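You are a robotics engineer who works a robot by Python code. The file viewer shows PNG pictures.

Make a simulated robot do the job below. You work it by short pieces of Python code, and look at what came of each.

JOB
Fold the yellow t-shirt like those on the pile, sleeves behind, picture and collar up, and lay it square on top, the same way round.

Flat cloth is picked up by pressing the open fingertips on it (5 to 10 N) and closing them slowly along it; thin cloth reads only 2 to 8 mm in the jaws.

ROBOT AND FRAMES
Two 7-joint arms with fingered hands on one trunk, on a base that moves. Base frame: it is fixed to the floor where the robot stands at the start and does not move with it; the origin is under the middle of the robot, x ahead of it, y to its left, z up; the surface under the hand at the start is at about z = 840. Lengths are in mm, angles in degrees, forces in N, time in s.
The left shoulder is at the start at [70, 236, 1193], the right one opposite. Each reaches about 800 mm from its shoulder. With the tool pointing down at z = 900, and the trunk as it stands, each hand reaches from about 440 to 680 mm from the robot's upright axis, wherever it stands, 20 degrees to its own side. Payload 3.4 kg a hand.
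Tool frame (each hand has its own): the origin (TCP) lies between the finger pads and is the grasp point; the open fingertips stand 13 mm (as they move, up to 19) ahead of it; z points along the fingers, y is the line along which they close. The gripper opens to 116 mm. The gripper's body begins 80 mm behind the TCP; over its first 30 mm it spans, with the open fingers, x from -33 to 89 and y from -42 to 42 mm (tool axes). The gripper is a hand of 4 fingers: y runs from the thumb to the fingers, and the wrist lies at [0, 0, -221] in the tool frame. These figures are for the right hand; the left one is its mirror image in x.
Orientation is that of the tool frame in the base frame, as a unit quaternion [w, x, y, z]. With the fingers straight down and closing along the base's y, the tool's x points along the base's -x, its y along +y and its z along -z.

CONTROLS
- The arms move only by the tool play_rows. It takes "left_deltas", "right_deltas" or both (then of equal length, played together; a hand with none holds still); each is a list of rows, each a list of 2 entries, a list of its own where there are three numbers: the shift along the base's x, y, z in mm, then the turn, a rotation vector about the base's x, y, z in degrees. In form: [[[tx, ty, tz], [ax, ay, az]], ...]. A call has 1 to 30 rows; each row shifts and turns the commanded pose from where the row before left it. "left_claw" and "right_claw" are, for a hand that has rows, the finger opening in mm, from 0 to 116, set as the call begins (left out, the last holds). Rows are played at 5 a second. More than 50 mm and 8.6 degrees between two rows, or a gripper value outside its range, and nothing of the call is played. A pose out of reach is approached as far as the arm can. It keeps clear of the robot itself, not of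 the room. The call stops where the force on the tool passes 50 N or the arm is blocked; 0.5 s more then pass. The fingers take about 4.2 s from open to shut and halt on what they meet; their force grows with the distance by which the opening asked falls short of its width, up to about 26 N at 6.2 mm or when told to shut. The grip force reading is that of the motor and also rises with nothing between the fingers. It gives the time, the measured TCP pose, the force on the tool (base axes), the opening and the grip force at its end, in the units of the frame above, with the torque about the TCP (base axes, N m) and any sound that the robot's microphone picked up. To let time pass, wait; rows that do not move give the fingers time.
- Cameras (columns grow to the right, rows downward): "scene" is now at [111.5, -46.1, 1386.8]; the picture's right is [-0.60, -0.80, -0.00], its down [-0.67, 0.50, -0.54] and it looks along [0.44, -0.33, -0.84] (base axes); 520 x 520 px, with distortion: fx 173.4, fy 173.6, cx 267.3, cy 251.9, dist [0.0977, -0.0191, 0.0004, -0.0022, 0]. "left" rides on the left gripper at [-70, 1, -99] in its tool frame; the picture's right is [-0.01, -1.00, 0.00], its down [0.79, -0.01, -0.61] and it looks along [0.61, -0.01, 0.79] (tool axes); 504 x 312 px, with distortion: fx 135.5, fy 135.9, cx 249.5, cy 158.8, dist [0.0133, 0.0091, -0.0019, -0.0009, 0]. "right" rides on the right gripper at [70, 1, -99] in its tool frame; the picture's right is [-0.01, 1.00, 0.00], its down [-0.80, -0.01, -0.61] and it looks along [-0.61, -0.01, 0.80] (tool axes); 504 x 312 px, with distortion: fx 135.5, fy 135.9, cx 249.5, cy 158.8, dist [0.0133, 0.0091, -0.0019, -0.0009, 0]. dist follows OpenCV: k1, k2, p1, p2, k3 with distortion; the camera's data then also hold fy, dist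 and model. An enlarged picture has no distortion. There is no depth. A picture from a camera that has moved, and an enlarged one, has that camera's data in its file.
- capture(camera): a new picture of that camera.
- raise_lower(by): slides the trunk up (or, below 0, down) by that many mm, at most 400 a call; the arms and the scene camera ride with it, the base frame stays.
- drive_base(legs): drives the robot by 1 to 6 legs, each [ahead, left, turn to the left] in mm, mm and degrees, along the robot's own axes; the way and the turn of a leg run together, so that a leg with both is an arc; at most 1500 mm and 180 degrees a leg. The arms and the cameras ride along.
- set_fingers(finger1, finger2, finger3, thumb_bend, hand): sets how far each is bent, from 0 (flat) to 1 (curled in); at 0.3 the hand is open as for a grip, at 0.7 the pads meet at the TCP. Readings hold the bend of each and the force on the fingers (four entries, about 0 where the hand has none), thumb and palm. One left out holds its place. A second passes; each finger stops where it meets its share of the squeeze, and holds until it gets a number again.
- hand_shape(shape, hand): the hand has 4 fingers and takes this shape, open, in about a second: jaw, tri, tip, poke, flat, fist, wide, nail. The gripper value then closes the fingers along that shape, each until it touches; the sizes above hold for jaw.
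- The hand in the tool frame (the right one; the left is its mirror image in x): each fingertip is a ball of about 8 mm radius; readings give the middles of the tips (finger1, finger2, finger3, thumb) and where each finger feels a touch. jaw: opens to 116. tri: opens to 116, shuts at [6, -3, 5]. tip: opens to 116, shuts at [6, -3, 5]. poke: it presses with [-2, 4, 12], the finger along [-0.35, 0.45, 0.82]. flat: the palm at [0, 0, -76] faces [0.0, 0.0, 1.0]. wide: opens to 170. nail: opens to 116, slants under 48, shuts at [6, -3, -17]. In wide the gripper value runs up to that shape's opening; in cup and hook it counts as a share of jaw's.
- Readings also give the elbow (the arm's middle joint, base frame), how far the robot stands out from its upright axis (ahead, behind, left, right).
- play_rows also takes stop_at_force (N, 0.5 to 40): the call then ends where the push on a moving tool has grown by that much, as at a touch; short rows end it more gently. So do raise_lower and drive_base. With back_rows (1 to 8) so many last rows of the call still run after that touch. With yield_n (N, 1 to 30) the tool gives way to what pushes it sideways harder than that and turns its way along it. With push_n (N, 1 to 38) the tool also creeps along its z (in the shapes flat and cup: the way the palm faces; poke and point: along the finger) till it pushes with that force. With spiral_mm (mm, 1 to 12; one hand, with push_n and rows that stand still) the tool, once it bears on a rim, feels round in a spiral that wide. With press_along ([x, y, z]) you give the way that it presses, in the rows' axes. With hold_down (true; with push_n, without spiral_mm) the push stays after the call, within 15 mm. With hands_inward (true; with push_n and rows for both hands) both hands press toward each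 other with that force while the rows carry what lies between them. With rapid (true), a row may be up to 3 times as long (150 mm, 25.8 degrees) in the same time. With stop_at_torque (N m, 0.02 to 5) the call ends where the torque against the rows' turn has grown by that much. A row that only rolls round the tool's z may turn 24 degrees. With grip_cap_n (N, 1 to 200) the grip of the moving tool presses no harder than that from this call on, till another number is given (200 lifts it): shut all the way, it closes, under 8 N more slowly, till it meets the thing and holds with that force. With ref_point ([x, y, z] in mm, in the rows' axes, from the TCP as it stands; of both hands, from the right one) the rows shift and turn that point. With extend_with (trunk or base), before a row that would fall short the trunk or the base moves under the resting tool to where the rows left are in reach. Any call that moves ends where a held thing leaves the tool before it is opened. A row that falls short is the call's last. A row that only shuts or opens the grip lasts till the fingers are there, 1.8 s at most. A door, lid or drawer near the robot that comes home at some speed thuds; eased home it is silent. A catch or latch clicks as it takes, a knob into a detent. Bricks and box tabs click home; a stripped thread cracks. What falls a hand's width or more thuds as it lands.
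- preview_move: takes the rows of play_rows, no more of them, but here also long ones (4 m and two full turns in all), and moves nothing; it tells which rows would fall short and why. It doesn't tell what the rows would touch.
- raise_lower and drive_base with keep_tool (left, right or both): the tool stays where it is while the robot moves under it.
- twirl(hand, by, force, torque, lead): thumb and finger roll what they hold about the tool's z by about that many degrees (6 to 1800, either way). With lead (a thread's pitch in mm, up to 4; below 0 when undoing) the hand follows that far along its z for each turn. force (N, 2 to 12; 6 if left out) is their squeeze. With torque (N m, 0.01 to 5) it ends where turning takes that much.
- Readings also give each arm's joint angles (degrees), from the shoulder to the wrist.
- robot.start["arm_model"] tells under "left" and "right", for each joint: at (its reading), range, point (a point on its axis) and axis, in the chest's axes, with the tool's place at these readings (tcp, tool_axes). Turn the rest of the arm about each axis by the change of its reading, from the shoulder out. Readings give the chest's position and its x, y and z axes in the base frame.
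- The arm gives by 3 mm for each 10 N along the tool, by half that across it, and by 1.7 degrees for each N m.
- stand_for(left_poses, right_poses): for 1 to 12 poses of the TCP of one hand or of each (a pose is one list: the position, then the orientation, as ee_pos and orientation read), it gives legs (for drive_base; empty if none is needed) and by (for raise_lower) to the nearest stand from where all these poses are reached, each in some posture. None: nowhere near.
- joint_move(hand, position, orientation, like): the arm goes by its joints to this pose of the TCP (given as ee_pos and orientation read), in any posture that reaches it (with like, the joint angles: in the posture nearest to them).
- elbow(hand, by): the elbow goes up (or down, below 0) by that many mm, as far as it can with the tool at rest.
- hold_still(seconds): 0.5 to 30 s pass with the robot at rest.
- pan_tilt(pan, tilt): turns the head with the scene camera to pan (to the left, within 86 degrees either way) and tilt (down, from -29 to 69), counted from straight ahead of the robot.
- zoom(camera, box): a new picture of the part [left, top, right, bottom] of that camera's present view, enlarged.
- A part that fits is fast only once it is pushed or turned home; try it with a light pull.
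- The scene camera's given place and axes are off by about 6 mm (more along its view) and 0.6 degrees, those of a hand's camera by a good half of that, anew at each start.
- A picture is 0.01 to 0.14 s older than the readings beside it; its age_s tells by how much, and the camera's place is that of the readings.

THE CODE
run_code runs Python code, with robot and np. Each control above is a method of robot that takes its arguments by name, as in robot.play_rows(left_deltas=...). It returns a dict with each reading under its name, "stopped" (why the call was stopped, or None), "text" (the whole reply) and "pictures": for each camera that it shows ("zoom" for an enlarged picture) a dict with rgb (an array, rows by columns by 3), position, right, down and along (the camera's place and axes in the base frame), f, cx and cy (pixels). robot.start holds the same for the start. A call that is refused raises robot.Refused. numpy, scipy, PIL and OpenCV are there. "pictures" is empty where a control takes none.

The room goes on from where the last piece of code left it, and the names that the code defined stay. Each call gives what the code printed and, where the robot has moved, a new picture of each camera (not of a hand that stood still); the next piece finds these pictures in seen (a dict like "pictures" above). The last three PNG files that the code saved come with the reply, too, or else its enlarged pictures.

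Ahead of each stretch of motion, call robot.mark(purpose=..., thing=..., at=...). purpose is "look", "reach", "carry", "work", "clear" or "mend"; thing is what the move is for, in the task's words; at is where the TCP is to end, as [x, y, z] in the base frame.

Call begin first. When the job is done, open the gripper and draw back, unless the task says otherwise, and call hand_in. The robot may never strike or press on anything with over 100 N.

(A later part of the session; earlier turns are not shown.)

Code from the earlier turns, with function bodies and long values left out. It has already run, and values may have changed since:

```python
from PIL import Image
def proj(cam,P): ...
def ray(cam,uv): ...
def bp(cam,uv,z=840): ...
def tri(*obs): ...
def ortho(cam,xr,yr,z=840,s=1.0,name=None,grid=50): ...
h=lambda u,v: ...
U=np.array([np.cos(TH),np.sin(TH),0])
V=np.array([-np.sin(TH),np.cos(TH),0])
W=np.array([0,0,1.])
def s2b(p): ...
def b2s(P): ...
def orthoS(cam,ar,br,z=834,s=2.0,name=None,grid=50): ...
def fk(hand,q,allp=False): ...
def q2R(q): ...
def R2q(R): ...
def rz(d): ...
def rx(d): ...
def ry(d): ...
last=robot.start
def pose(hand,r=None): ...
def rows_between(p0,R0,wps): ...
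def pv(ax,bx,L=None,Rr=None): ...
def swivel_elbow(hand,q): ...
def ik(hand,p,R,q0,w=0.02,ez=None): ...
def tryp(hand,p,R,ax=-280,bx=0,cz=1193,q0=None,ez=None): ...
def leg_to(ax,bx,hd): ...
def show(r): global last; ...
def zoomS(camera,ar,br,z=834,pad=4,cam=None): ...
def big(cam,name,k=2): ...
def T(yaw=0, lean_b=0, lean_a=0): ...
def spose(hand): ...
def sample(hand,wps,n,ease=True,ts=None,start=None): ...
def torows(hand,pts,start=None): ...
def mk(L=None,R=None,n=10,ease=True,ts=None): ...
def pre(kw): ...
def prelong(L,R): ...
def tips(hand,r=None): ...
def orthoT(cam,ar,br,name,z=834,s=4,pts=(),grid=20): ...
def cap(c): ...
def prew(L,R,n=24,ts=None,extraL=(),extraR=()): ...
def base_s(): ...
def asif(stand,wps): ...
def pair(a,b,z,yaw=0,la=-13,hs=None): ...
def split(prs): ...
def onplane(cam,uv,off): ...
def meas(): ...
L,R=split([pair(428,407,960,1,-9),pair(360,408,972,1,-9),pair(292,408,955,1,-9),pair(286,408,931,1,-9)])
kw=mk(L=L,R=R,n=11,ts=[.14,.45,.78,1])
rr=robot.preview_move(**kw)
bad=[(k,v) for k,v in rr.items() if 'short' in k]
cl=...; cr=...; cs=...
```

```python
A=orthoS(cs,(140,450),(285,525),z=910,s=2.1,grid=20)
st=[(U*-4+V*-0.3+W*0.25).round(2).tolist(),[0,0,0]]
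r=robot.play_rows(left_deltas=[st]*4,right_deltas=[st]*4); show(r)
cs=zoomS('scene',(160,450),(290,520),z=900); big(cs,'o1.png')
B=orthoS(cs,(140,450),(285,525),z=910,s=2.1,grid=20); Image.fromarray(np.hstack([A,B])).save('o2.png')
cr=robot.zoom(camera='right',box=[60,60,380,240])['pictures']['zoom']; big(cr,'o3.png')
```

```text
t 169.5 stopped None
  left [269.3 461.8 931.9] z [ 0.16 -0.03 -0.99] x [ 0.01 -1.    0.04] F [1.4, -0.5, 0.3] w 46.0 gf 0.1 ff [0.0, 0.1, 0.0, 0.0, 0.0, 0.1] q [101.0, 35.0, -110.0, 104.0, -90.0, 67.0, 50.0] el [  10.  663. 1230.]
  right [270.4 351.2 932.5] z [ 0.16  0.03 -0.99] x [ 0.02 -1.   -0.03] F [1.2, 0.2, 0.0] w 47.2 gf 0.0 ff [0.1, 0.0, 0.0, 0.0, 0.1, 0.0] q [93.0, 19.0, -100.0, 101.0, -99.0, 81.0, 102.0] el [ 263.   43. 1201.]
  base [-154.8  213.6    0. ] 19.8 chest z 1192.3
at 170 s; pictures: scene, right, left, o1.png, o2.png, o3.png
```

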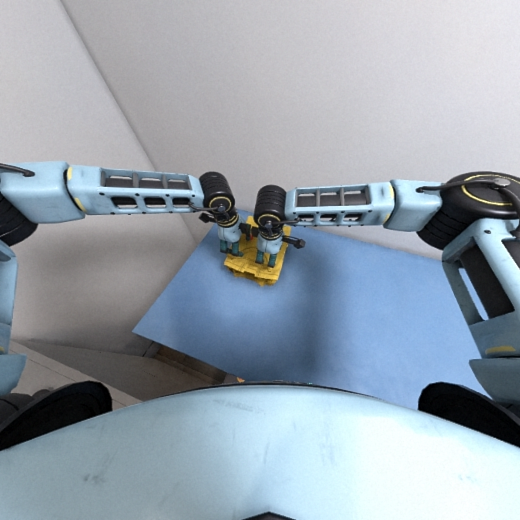

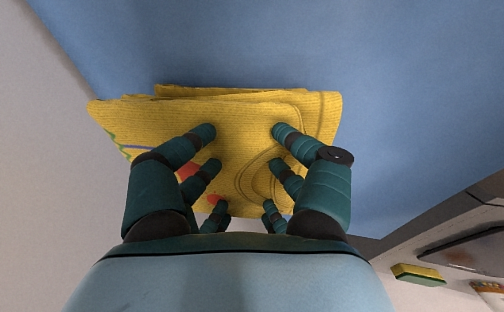

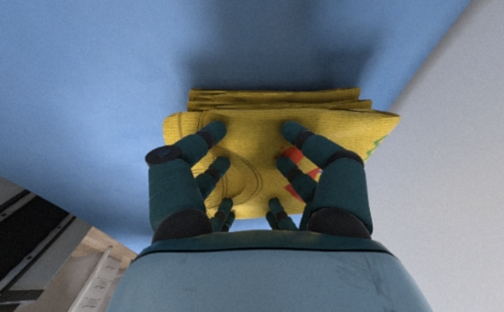

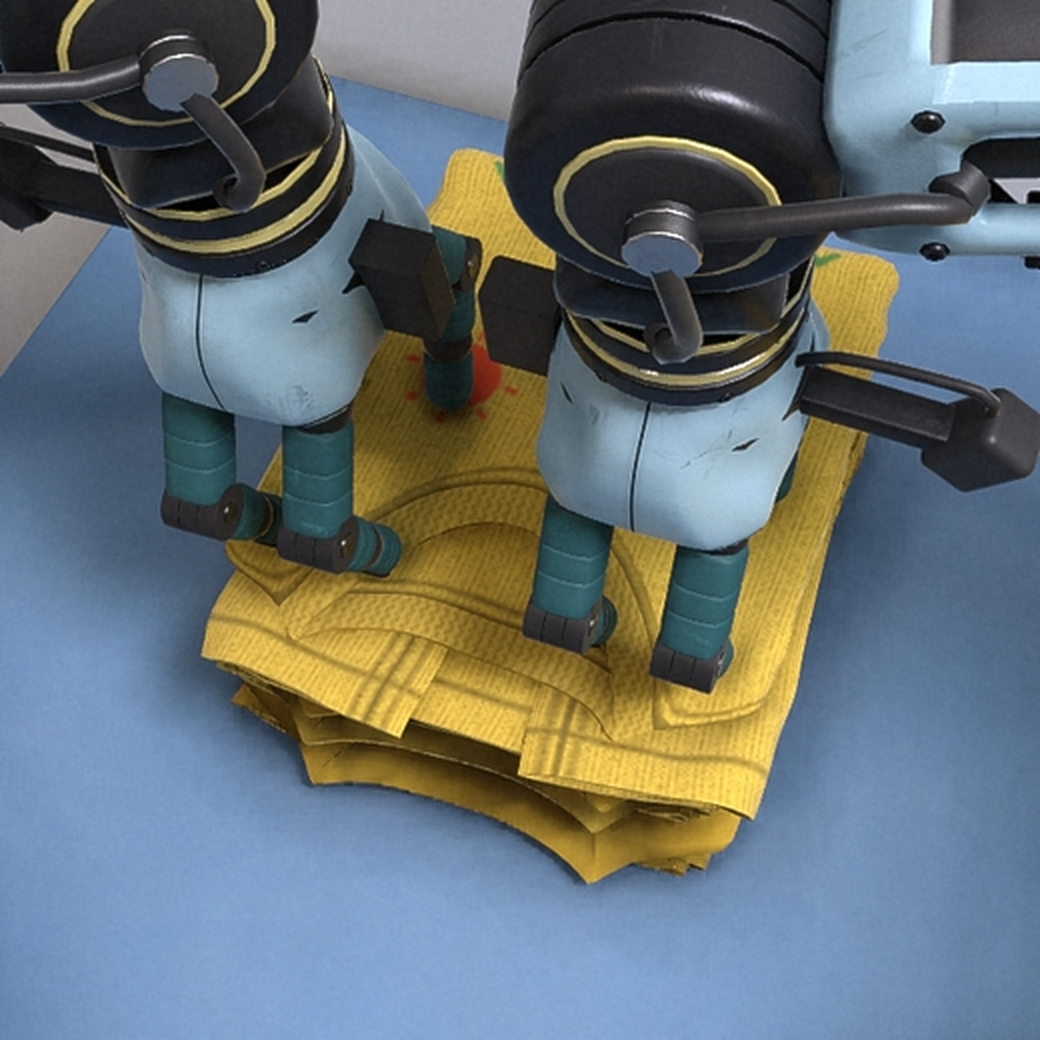

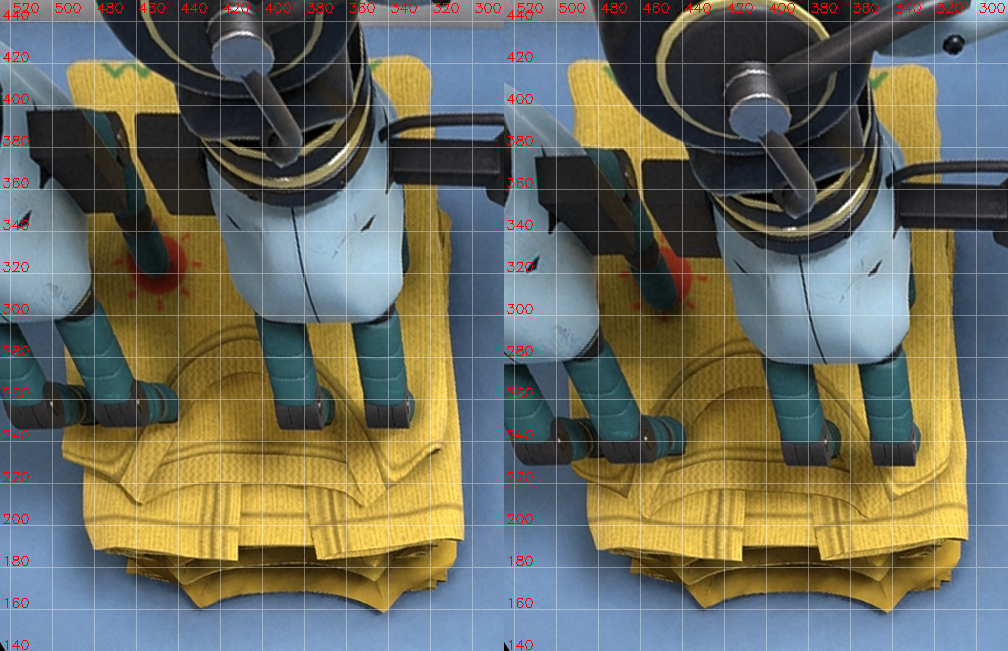

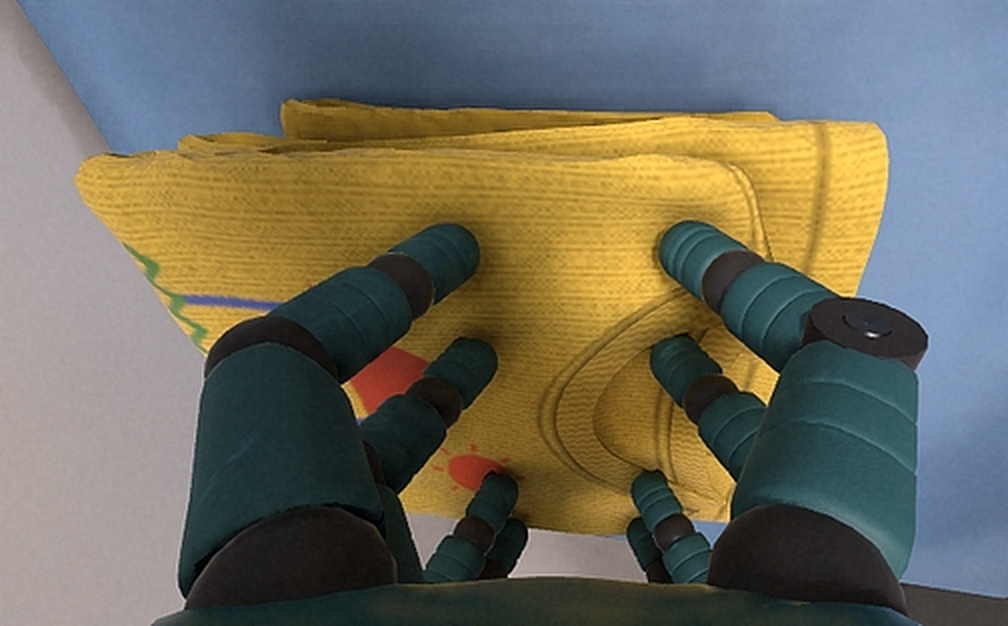

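```python
L,R=split([pair(269,406.5,929,1,-7)])
kw=mk(L=L,R=R,n=2,ease=False)
r=robot.play_rows(**kw); show(r)
fl,fr=r['left_force'][2],r['right_force'][2]
if max(fl,fr)<3:
    A=orthoS(cs,(140,450),(285,525),z=910,s=2.1,grid=20)
    st=[(U*-3.5+V*-0.2+W*-0.15).round(2).tolist(),[0,0,0]]
    r=robot.play_rows(left_deltas=[st]*4,right_deltas=[st]*4); show(r)
    cs=zoomS('scene',(160,450),(290,520),z=900); big(cs,'o1.png')
    B=orthoS(cs,(140,450),(285,525),z=910,s=2.1,grid=20); Image.fromarray(np.hstack([A,B])).save('o2.png')
    cr=robot.zoom(camera='right',box=[60,60,380,240])['pictures']['zoom']; big(cr,'o3.png')
```

```text
t 170.6 stopped None
  left [267.7 462.8 928.8] z [ 0.12 -0.03 -0.99] x [ 0.01 -1.    0.03] F [0.6, -0.3, 1.5] w 46.0 gf 0.1 ff [0.0, 0.0, 0.0, 0.0, 0.1, 0.0] q [101.0, 34.0, -110.0, 102.0, -88.0, 68.0, 48.0] el [  15.  661. 1228.]
  right [270.  350.  929.2] z [ 0.12  0.04 -0.99] x [ 0.02 -1.   -0.04] F [1.0, 0.5, 0.0] w 47.2 gf 0.0 ff [0.0, 0.1, 0.0, 0.0, 0.0, 0.0] q [92.0, 20.0, -99.0, 101.0, -97.0, 80.0, 100.0] el [ 265.   39. 1197.]
  base [-154.8  213.6    0. ] 19.8 chest z 1192.3
t 172.1 stopped None
  left [253.6 462.5 928.8] z [ 0.12 -0.03 -0.99] x [ 0.01 -1.    0.03] F [0.8, 0.0, 0.0] w 46.0 gf 0.1 ff [0.1, 0.0, 0.1, 0.0, 0.2, 0.0] q [101.0, 36.0, -110.0, 106.0, -89.0, 68.0, 50.0] el [   7.  668. 1229.]
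  right [256.4 349.6 927.9] z [ 0.12  0.04 -0.99] x [ 0.02 -1.   -0.04] F [0.9, 0.0, 0.5] w 47.2 gf 0.2 ff [0.0, 0.1, 0.1, 0.0, 0.0, 0.1] q [92.0, 20.0, -100.0, 103.0, -98.0, 80.0, 103.0] el [ 264.   41. 1197.]
  base [-154.8  213.6    0. ] 19.8 chest z 1192.3
at 173 s; pictures: scene, right, left, o1.png, o2.png, o3.png
```

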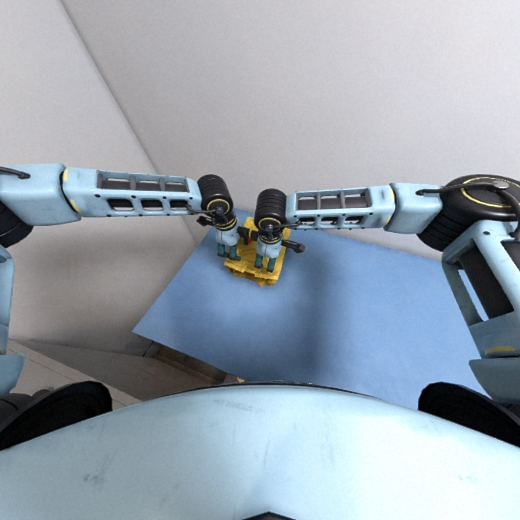

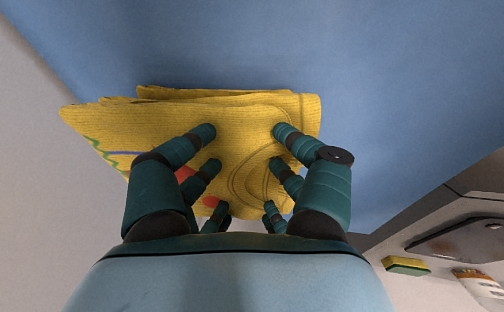

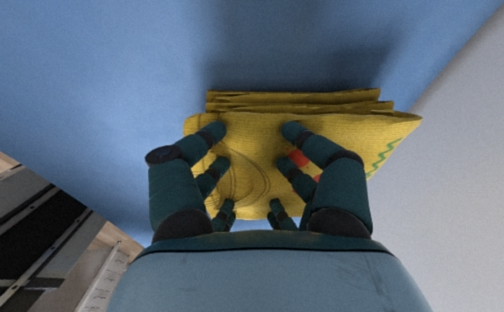

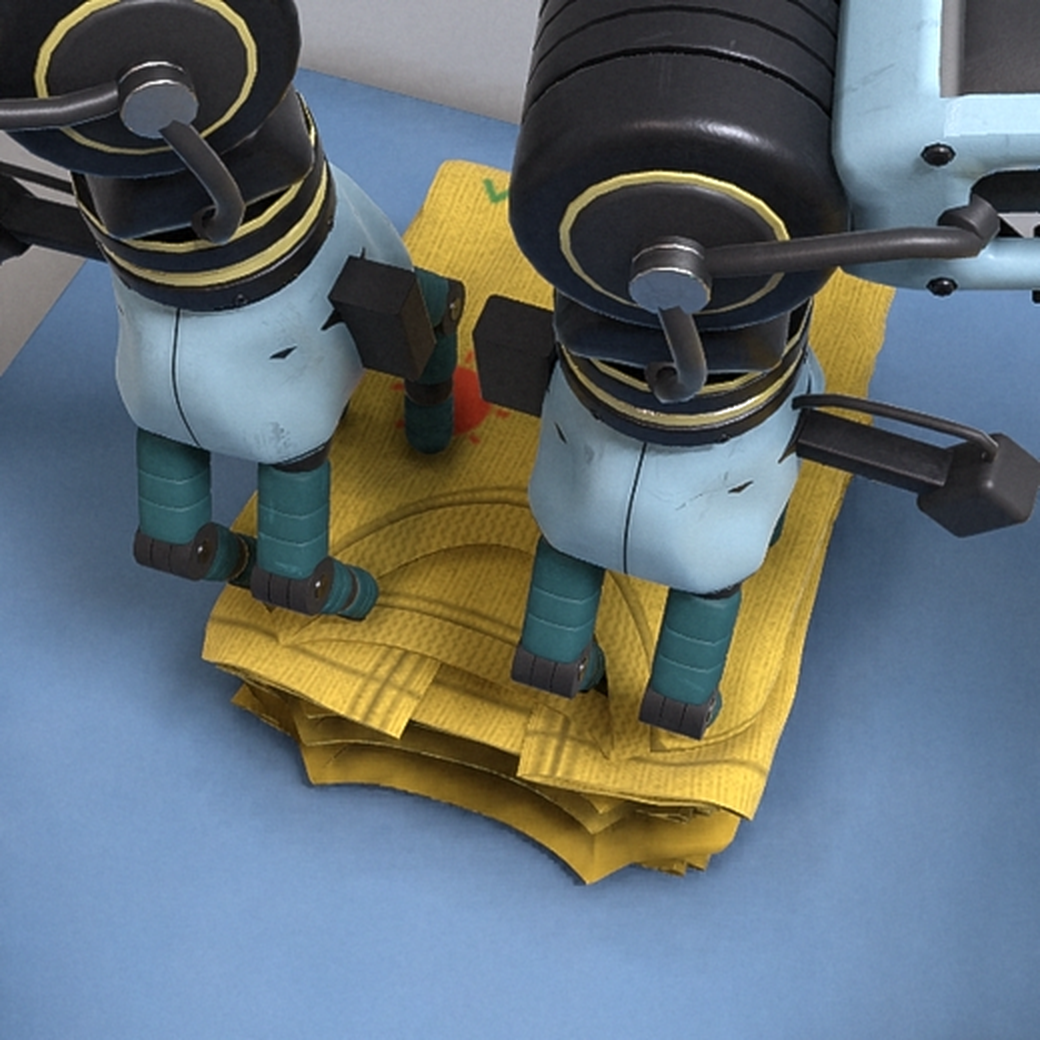

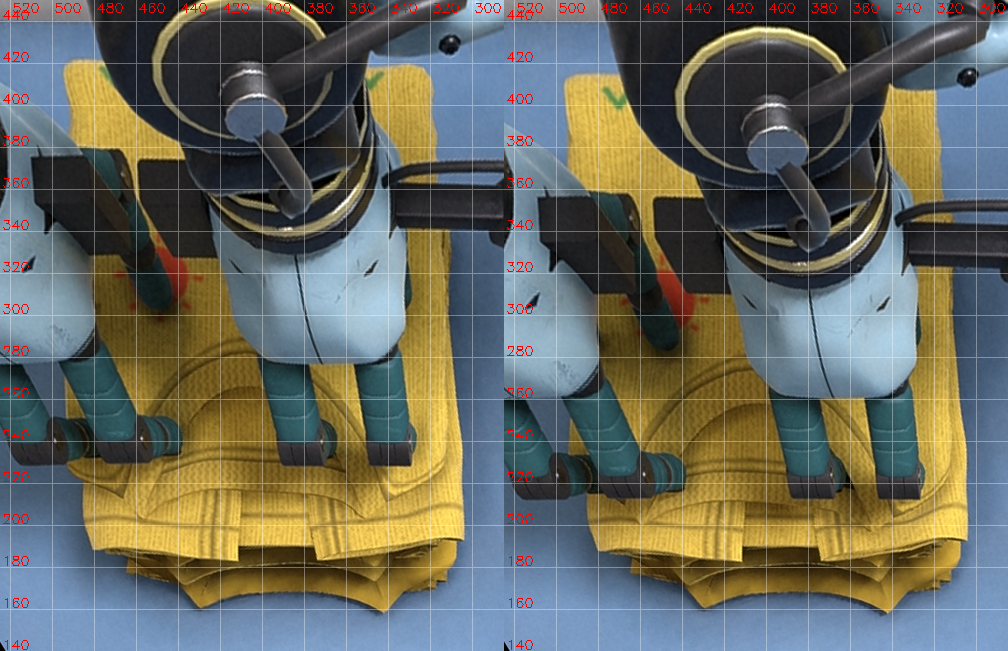

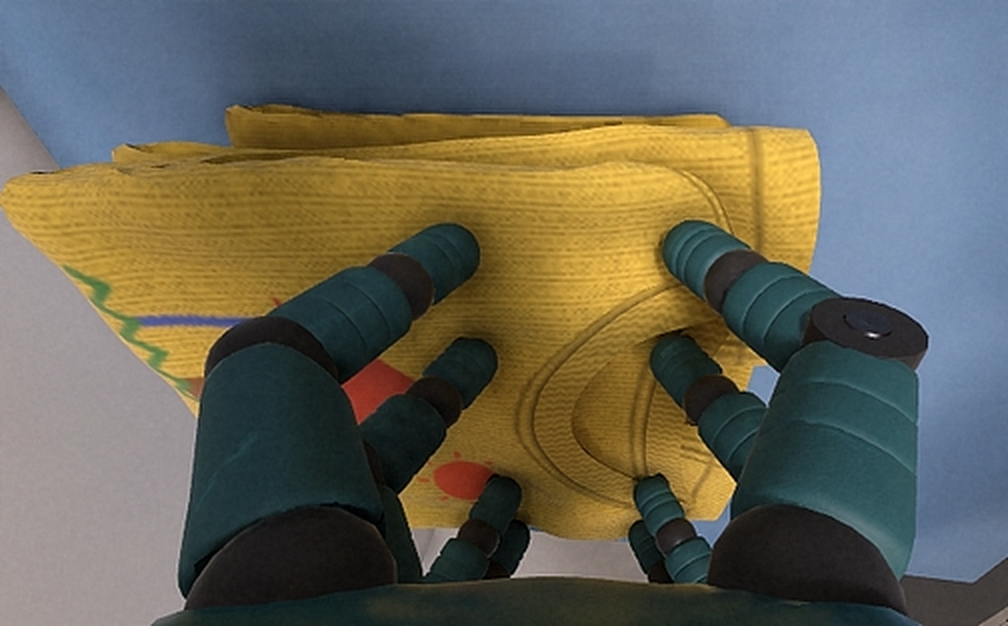

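```python
import inspect
print(last['text'])
zoomS('scene',(160,450),(290,520),z=900)
```

```text
clock: 172.1
left_ee_pos: [682.0, 117.5, 928.8]
left_orientation: [0.022, -0.583, 0.81, -0.059]
left_force: [0.8, 0.0, 0.0]
left_moment: [-0.02, 0.08, -0.03]
left_grip_width: 46.0
left_gripper_force: 0.1
left_shape: jaw
left_bend: [0.54, 0.54, 0.54, 0.54]
left_finger forces: [0.1, 0.0, 0.1, 0.0, 0.2, 0.0]
left_fingertips: [[-18.8, 31.1, 5.5], [18.2, 31.5, 5.2], [19.7, -30.8, 4.5], [-19.0, -30.7, 5.1]]
left_joint angles: [101.4, 35.9, -110.5, 106.0, -89.1, 68.3, 50.0]
left_elbow: [516.0, 392.0, 1229.0]
right_ee_pos: [647.7, 9.9, 927.9]
right_orientation: [0.051, -0.586, 0.808, -0.039]
right_force: [0.9, 0.0, 0.5]
right_moment: [-0.05, 0.05, 0.0]
right_grip_width: 47.2
right_gripper_force: 0.2
right_shape: jaw
right_bend: [0.54, 0.54, 0.54, 0.54]
right_finger forces: [0.0, 0.1, 0.1, 0.0, 0.0, 0.1]
right_fingertips: [[19.3, 30.4, 4.5], [-18.7, 31.3, 4.8], [-18.7, -30.6, 4.9], [19.4, -31.8, 4.4]]
right_joint angles: [91.9, 19.7, -99.5, 103.0, -97.9, 80.4, 102.9]
right_elbow: [554.0, -284.0, 1197.0]
left joints allow a turn about the tool's z of: [220.0, -120.0]
right joints allow a turn about the tool's z of: [70.0, -270.0]
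trunk travel left (down, up): [-700.0, 240.0]
robot x, y, heading: [214.6, 16.0, 0.7]
stands out: [530.0, 260.0, 440.0, 360.0]
chest position: [218.0, 14.7, 1192.3]
chest axes: [[1.0, 0.0085, -0.0031], [-0.0085, 1.0, -0.0004], [0.0031, 0.0004, 1.0]]
head pan, tilt: [0.0, 55.0]
at 173 s; pictures: 349_zoom.png
```

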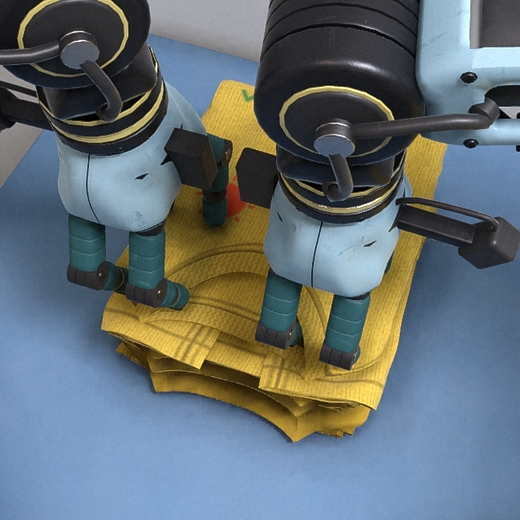

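```python
cl=cap('left'); cr=cap('right'); cs=cap('scene')
big(cl,'o1.png'); big(cr,'o2.png')
_=orthoS(cs,(160,450),(280,530),z=912,s=3,name='o3.png',grid=25)
```

```text
at 173 s; pictures: o1.png, o2.png, o3.png
```

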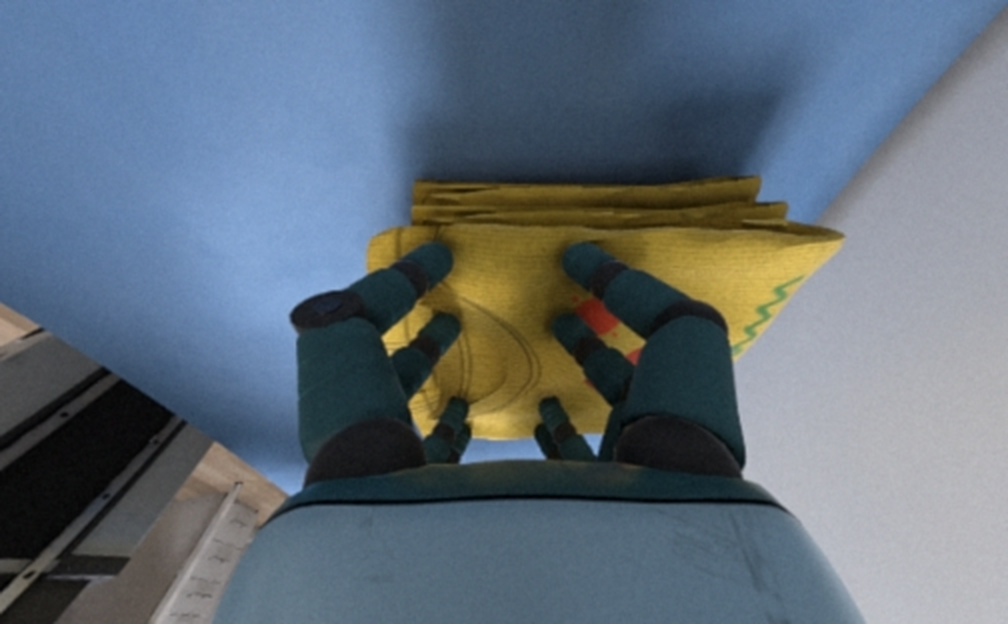

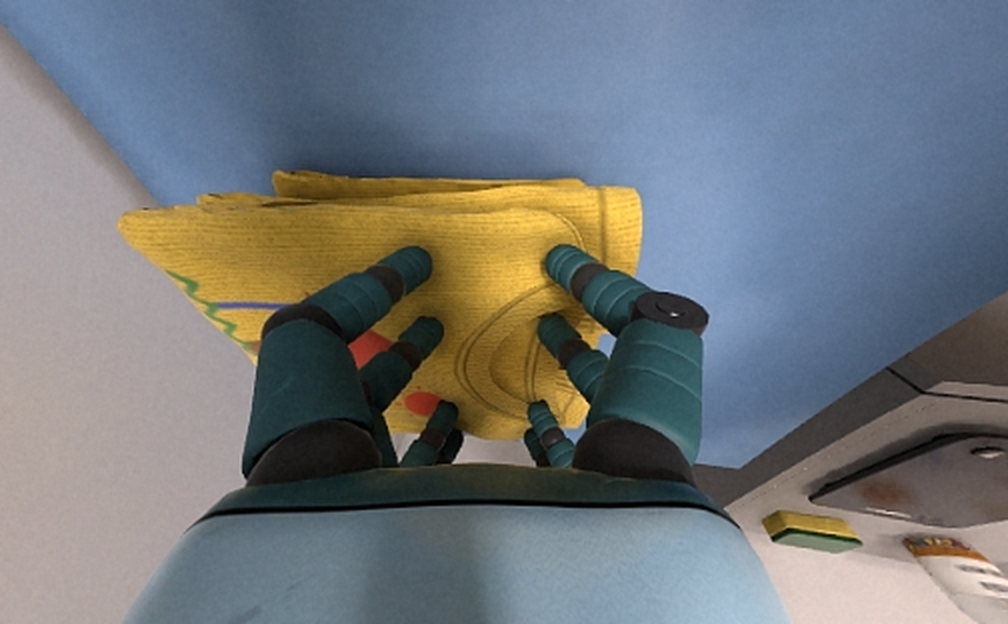

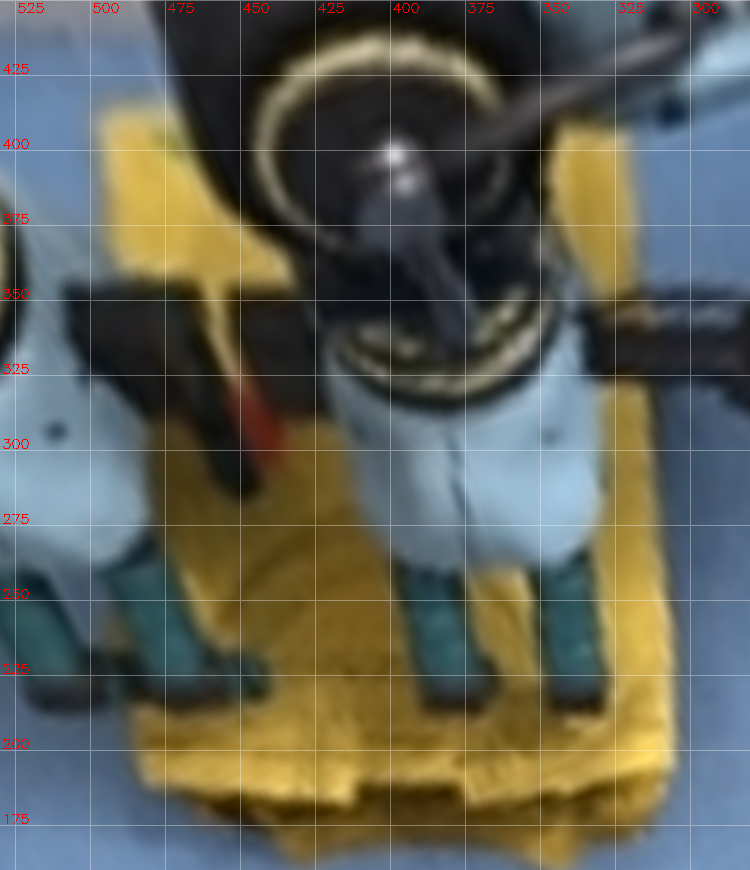

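```python
robot.mark(purpose='work',thing='yellow t-shirt',at=s2b([246,462,927]).tolist())
rows=[[(-U*d+W*dz).tolist(),[0,0,0]] for d,dz in ((1.5,-0.6),(2.5,-0.4),(2.5,-0.2),(1.5,0),(0,0))]
r=robot.play_rows(left_deltas=rows,right_deltas=rows); show(r)
cl=cap('left'); cr=cap('right'); cs=cap('scene')
big(cl,'o1.png'); big(cr,'o2.png')
z=zoomS('scene',(160,450),(290,520),z=900); Image.fromarray(z['rgb']).save('o3.png')
```

```text
t 174.1 stopped None
  left [246.  462.6 927.7] z [ 0.12 -0.03 -0.99] x [ 0.01 -1.    0.03] F [1.2, -0.1, 0.5] w 46.0 gf 0.0 ff [0.0, 0.0, 0.0, 0.0, 0.1, 0.0] q [102.0, 37.0, -111.0, 108.0, -90.0, 68.0, 51.0] el [   3.  670. 1229.]
  right [247.7 349.3 926.7] z [ 0.12  0.04 -0.99] x [ 0.02 -1.   -0.04] F [1.9, 0.6, 1.2] w 47.2 gf 0.0 ff [0.0, 0.1, 0.0, 0.0, 0.0, 0.1] q [92.0, 19.0, -100.0, 104.0, -98.0, 80.0, 105.0] el [ 264.   42. 1196.]
  base [-154.8  213.6    0. ] 19.8 chest z 1192.3
at 175 s; pictures: scene, right, left, o1.png, o2.png, o3.png
```

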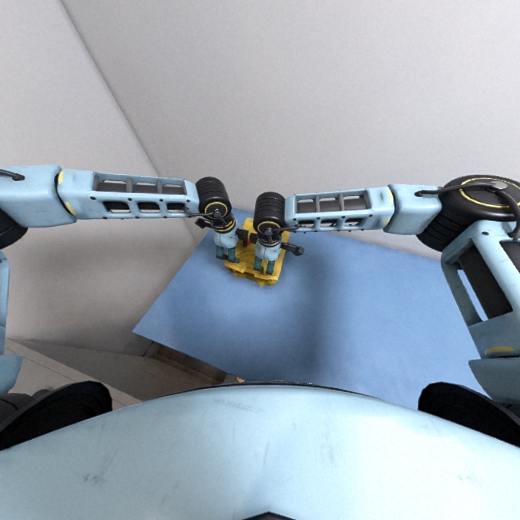

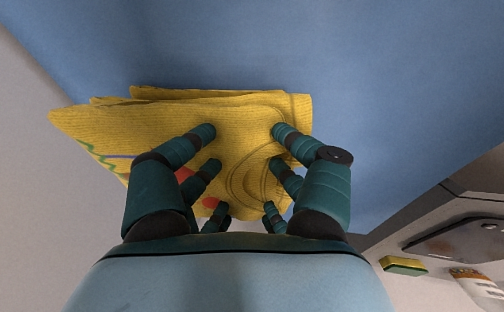

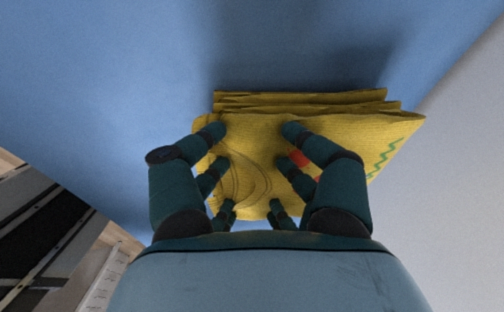

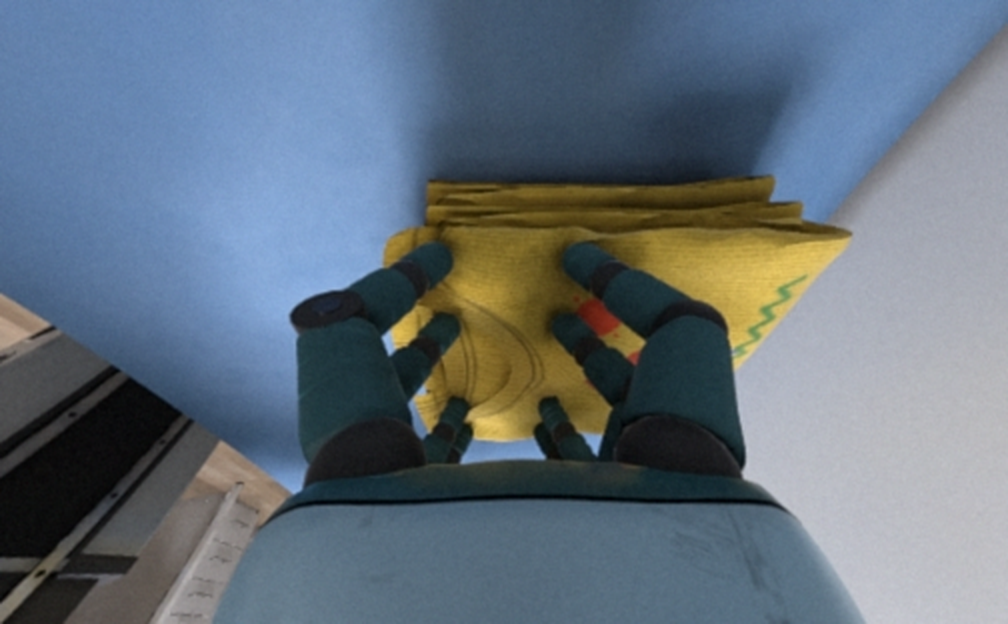

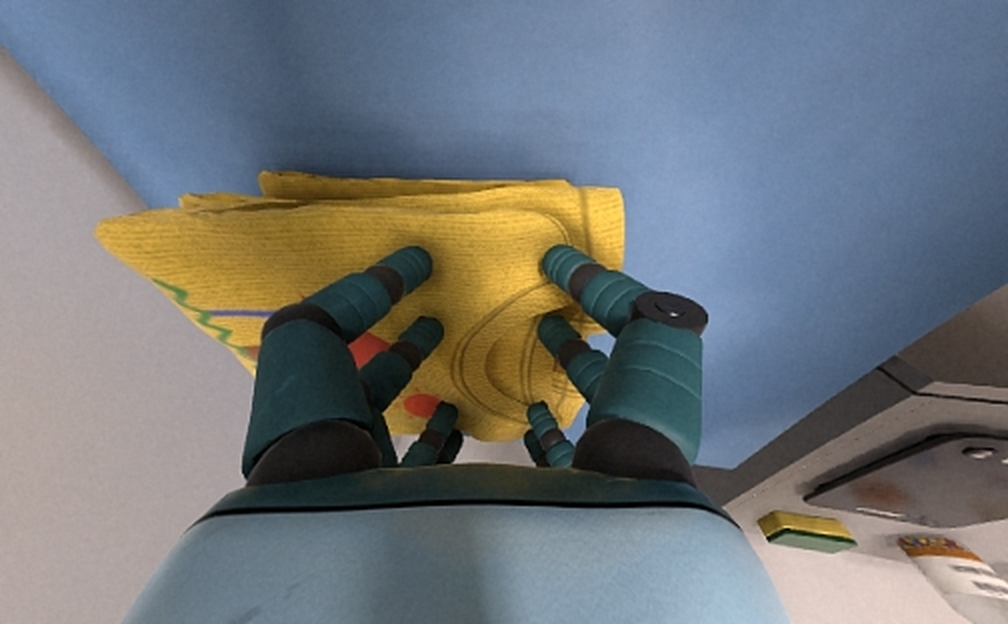

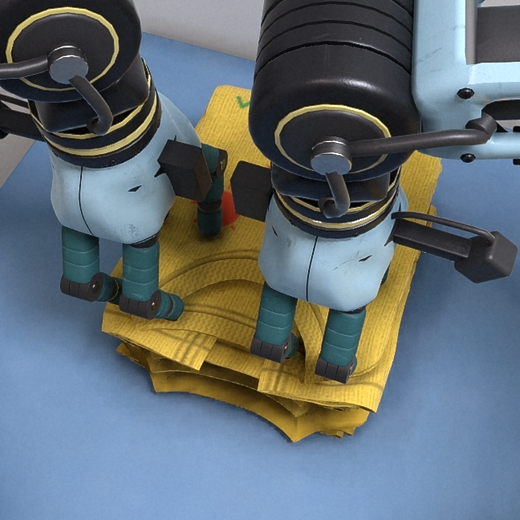

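```python
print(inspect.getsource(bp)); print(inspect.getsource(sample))
cs=cap('scene')
for uv in [(52,2),(110,110),(160,205)]:
    p1=b2s(bp(cs,uv[0],uv[1],1000)) if True else None
    c=b2s(np.array(cs['position'])); d=p1-c
    t=(530-c[0])/d[0]; print(uv,(c+t*d).round())
print('table corner',b2s(bp(cs,133,330,838)).round(), b2s(bp(cs,205,238,838)).round())
Q=rz(1)
L=[(np.array([246,462.6,965.]),Q@T(90,2,-7)),(np.array([215,500,1020.]),Q@T(90,2,-4)),(np.array([165,535,1050.]),Q@T(90,2,0))]
R=[(np.array([247.7,349.3,965.]),Q@T(90,-2,-7)),(np.array([220,295,1020.]),Q@T(90,-2,-4)),(np.array([185,205,1050.]),Q@T(90,-2,0))]
kw=mk(L=L,R=R,n=12)
rr=robot.preview_move(**kw); print(rr['text'][:1500])
print(np.round(np.array(kw['left_deltas'])[:,0],1))
```

```text
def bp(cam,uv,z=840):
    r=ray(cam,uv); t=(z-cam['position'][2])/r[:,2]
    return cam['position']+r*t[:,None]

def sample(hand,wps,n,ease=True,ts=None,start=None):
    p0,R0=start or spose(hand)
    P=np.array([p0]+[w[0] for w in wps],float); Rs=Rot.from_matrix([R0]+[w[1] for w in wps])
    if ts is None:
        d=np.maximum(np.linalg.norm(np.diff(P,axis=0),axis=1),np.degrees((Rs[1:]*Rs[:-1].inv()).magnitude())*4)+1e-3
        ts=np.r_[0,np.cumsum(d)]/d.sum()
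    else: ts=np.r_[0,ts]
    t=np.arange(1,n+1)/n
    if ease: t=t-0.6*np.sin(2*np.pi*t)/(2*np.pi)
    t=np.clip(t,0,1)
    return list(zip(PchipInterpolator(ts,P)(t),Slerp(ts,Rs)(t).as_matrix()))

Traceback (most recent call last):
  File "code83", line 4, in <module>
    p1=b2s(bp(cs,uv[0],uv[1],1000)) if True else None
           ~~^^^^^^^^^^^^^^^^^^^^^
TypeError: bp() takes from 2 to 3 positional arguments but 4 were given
at 175 s; pictures: none, as the robot has not moved
```

```python
for uv in [(52,2),(110,110),(160,205)]:
    p1=b2s(bp(cs,[uv],1000)[0])
    c=b2s(np.array(cs['position'])); d=p1-c
    t=(530-c[0])/d[0]; print(uv,(c+t*d).round())
print('cam',c.round(),'table corner',b2s(bp(cs,[(133,330)],838)[0]).round(), b2s(bp(cs,[(205,238)],838)[0]).round())
Q=rz(1)
L=[(np.array([246,462.6,965.]),Q@T(90,2,-7)),(np.array([215,500,1020.]),Q@T(90,2,-4)),(np.array([165,535,1050.]),Q@T(90,2,0))]
R=[(np.array([247.7,349.3,965.]),Q@T(90,-2,-7)),(np.array([220,295,1020.]),Q@T(90,-2,-4)),(np.array([185,205,1050.]),Q@T(90,-2,0))]
kw=mk(L=L,R=R,n=12)
rr=robot.preview_move(**kw); print(rr['text'][:1500])
print([np.round(x[0],1).tolist() for x in kw['left_deltas']])
```

```text
(52, 2) [ 530. 1021. 1344.]
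(110, 110) [ 530. 1045. 1124.]
(160, 205) [ 530. 1113.  687.]
cam [ -32.  256. 1388.] table corner [-49. 649. 838.] [308. 644. 838.]
every row is in reach
left fingertips at the last pose, as now bent (base frame): [[598.0, 242.0, 1044.0], [586.0, 206.0, 1045.0], [645.0, 187.0, 1045.0], [657.0, 223.0, 1044.0]]
right fingertips at the last pose, as now bent (base frame): [[498.0, -112.0, 1044.0], [509.0, -75.0, 1047.0], [568.0, -95.0, 1046.0], [557.0, -131.0, 1045.0]]
[[0.0, -0.0, 6.8], [0.0, 0.0, 9.1], [0.0, 0.0, 12.5], [-0.2, 0.9, 15.3], [-3.2, 10.0, 17.6], [-6.5, 18.2, 17.6], [-7.9, 17.8, 14.5], [-8.9, 14.6, 11.0], [-9.0, 12.5, 7.9], [-7.5, 9.5, 5.0], [-5.5, 6.6, 3.0], [-4.2, 4.9, 2.0]]
at 175 s; pictures: scene
```

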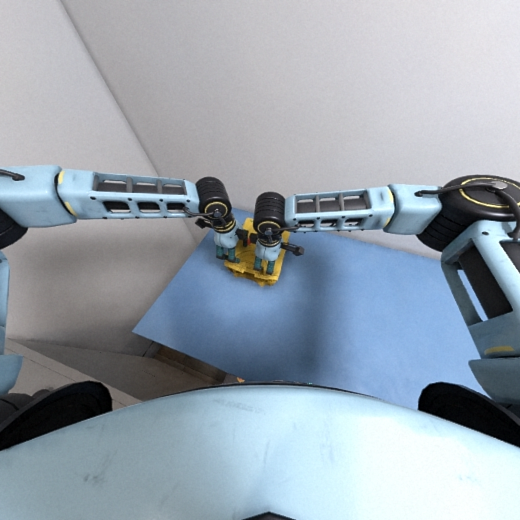

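```python
robot.mark(purpose='clear',thing='yellow t-shirt',at=s2b([165,535,1050]).tolist())
r=robot.play_rows(left_deltas=kw['left_deltas'][:3],right_deltas=kw['right_deltas'][:3])
if not r['stopped']:
    r=robot.play_rows(left_deltas=kw['left_deltas'][3:],right_deltas=kw['right_deltas'][3:],left_claw=90,right_claw=90)
show(r)
cs=cap('scene')
z=zoomS('scene',(160,450),(290,520),z=900); Image.fromarray(z['rgb']).resize((1040,1040),Image.BICUBIC).save('o1.png')
_=orthoS(z,(160,450),(280,530),z=912,s=3,name='o2.png',grid=25)
```

```text
t 177.9 stopped None
  left [ 164.9  534.7 1050.1] z [ 0.   -0.04 -1.  ] x [ 0.02 -1.    0.04] F [0.4, -0.4, 0.2] w 89.0 gf 0.0 ff [0.0, 0.1, 0.0, 0.0, 0.0, 0.0] q [116.0, 57.0, -104.0, 118.0, -73.0, 89.0, 40.0] el [ -90.  713. 1261.]
  right [ 184.9  204.6 1050.5] z [ 0.    0.04 -1.  ] x [ 0.02 -1.   -0.04] F [0.8, 0.4, -0.2] w 89.0 gf 0.0 ff [0.0, 0.1, 0.0, 0.0, 0.0, 0.0] q [101.0, 50.0, -84.0, 135.0, -75.0, 94.0, 105.0] el [ 237. -103. 1235.]
  base [-154.9  213.6    0. ] 19.8 chest z 1192.9
at 178 s; pictures: scene, right, left, o1.png, o2.png
```

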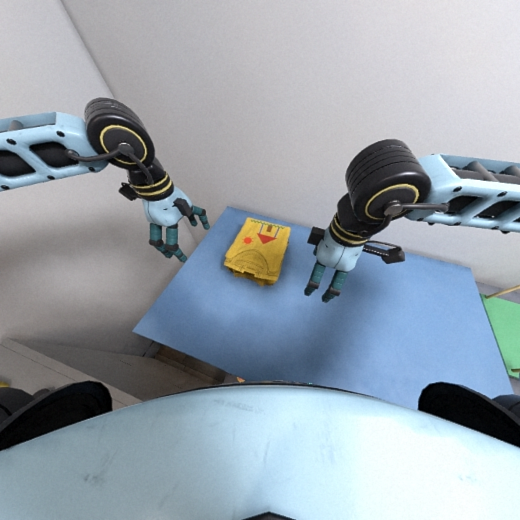

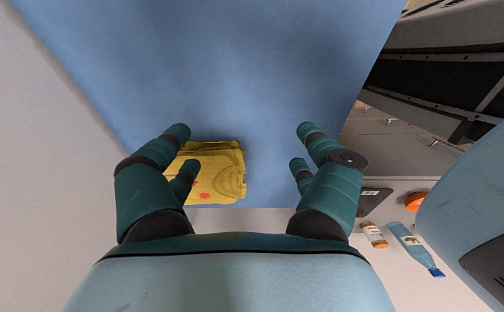

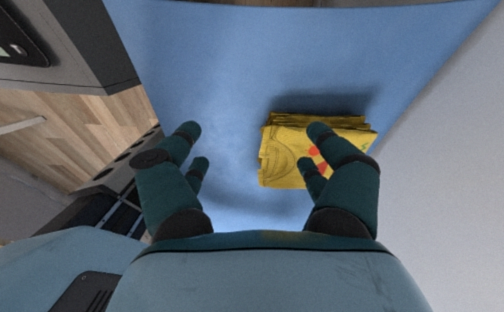

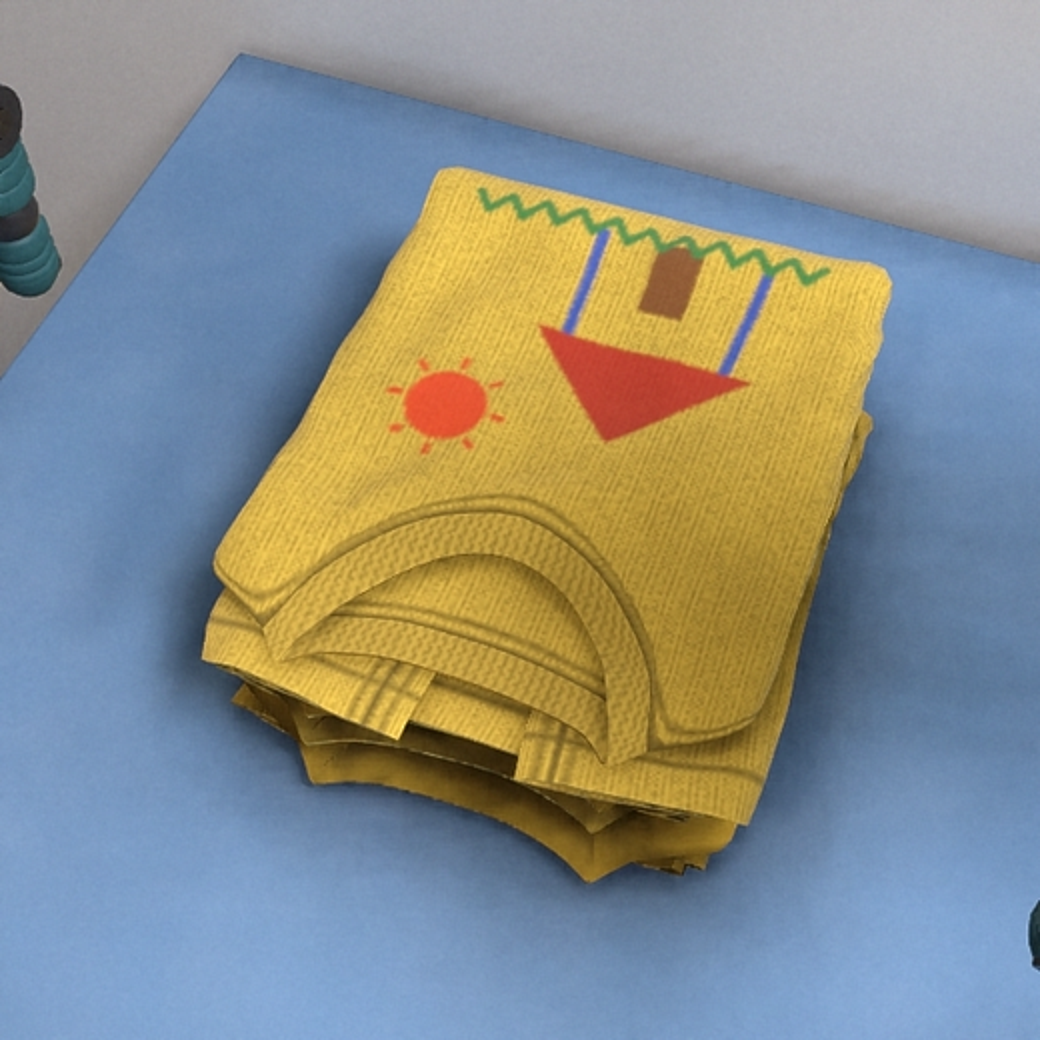

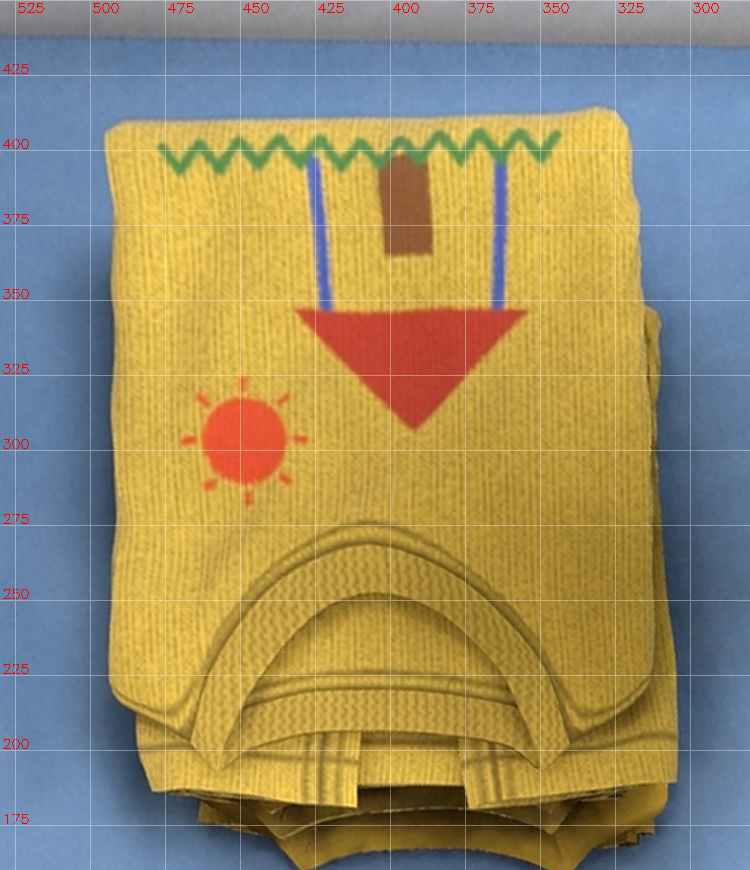

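```python
zl=zoomS('left',(170,440),(290,520),z=880,pad=8); Image.fromarray(zl['rgb']).resize((1008,int(1008*zl['rgb'].shape[0]/zl['rgb'].shape[1])),Image.BICUBIC).save('o1.png')
zr=zoomS('right',(170,440),(290,520),z=880,pad=8); Image.fromarray(zr['rgb']).resize((1008,int(1008*zr['rgb'].shape[0]/zr['rgb'].shape[1])),Image.BICUBIC).save('o2.png')
```

```text
at 178 s; pictures: o1.png, o2.png
```

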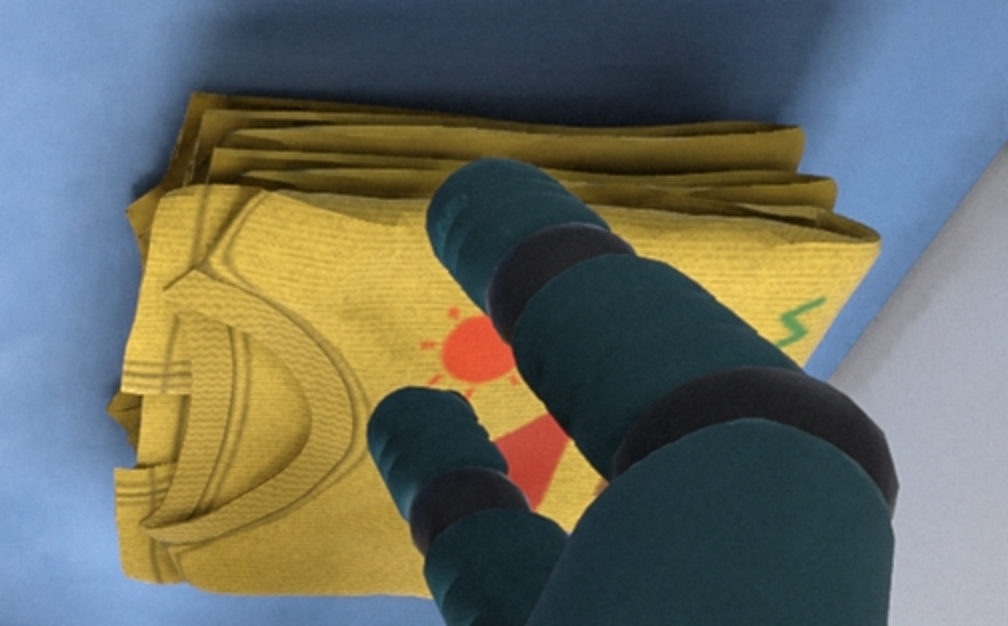

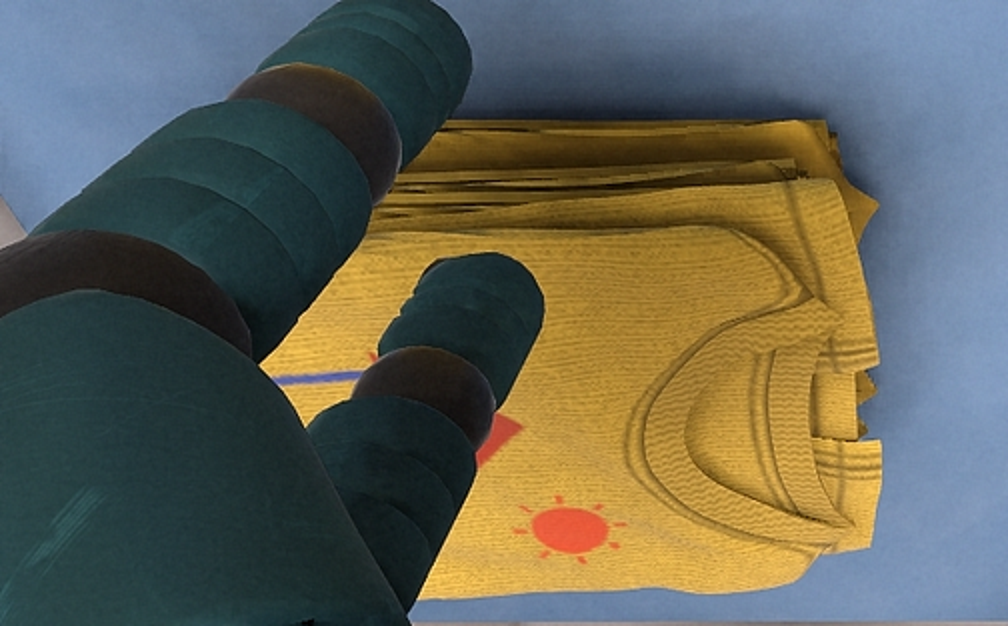

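```python
def sc(cam,u,v,Wd): 
    k=cam['rgb'].shape[1]/Wd
    return (cam,[((u+0.5)*k-0.5,(v+0.5)*k-0.5)])
P={'sun':[sc(z,446,404,1040),sc(zl,478,348,1008),sc(zr,569,530,1008)],
'collarL':[sc(z,282,660,1040),sc(zl,166,289,1008),sc(zr,853,524,1008)],
'collarR':[sc(z,607,764,1040),sc(zl,142,527,1008),sc(zr,838,318,1008)],
'hemL':[sc(z,203,659,1040),sc(zl,160,196,1008),sc(zr,870,547,1008)],
'hemR':[sc(z,750,824,1040),sc(zl,125,574,1008),sc(zr,834,181,1008)],
'foldL':[sc(z,442,169,1040),sc(zl,880,240,1008)],
'pile0 collarL':[sc(z,312,783,1040),sc(zl,126,210,1008)],
'pile0 collarR':[sc(z,589,882,1040),sc(zr,879,204,1008)],
'pile1 collarL':[sc(z,305,745,1040)],
}
for k,o in P.items():
    if len(o)>1:
        p,e=tri(*o); print(k,b2s(p).round(1),e)
```

```text
sun [302.7 446.3 920.3] [4.3, 2.1, 6.3]
collarL [200.5 459.2 908.7] [4.4, 0.3, 4.6]
collarR [201.6 350.8 909.6] [5.6, 1.4, 5.0]
hemL [195.9 486.7 900.2] [4.0, 0.5, 3.6]
hemR [201.2 306.2 897.4] [3.9, 2.0, 5.6]
foldL [399.7 490.1 922. ] [2.1, 2.1]
pile0 collarL [189.7 453.6 842.9] [2.3, 2.3]
pile0 collarR [191.5 357.4 837.7] [4.4, 4.4]
at 178 s; pictures: none, as the robot has not moved
```

Request:
hand_in()

```text
Handed in.
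```

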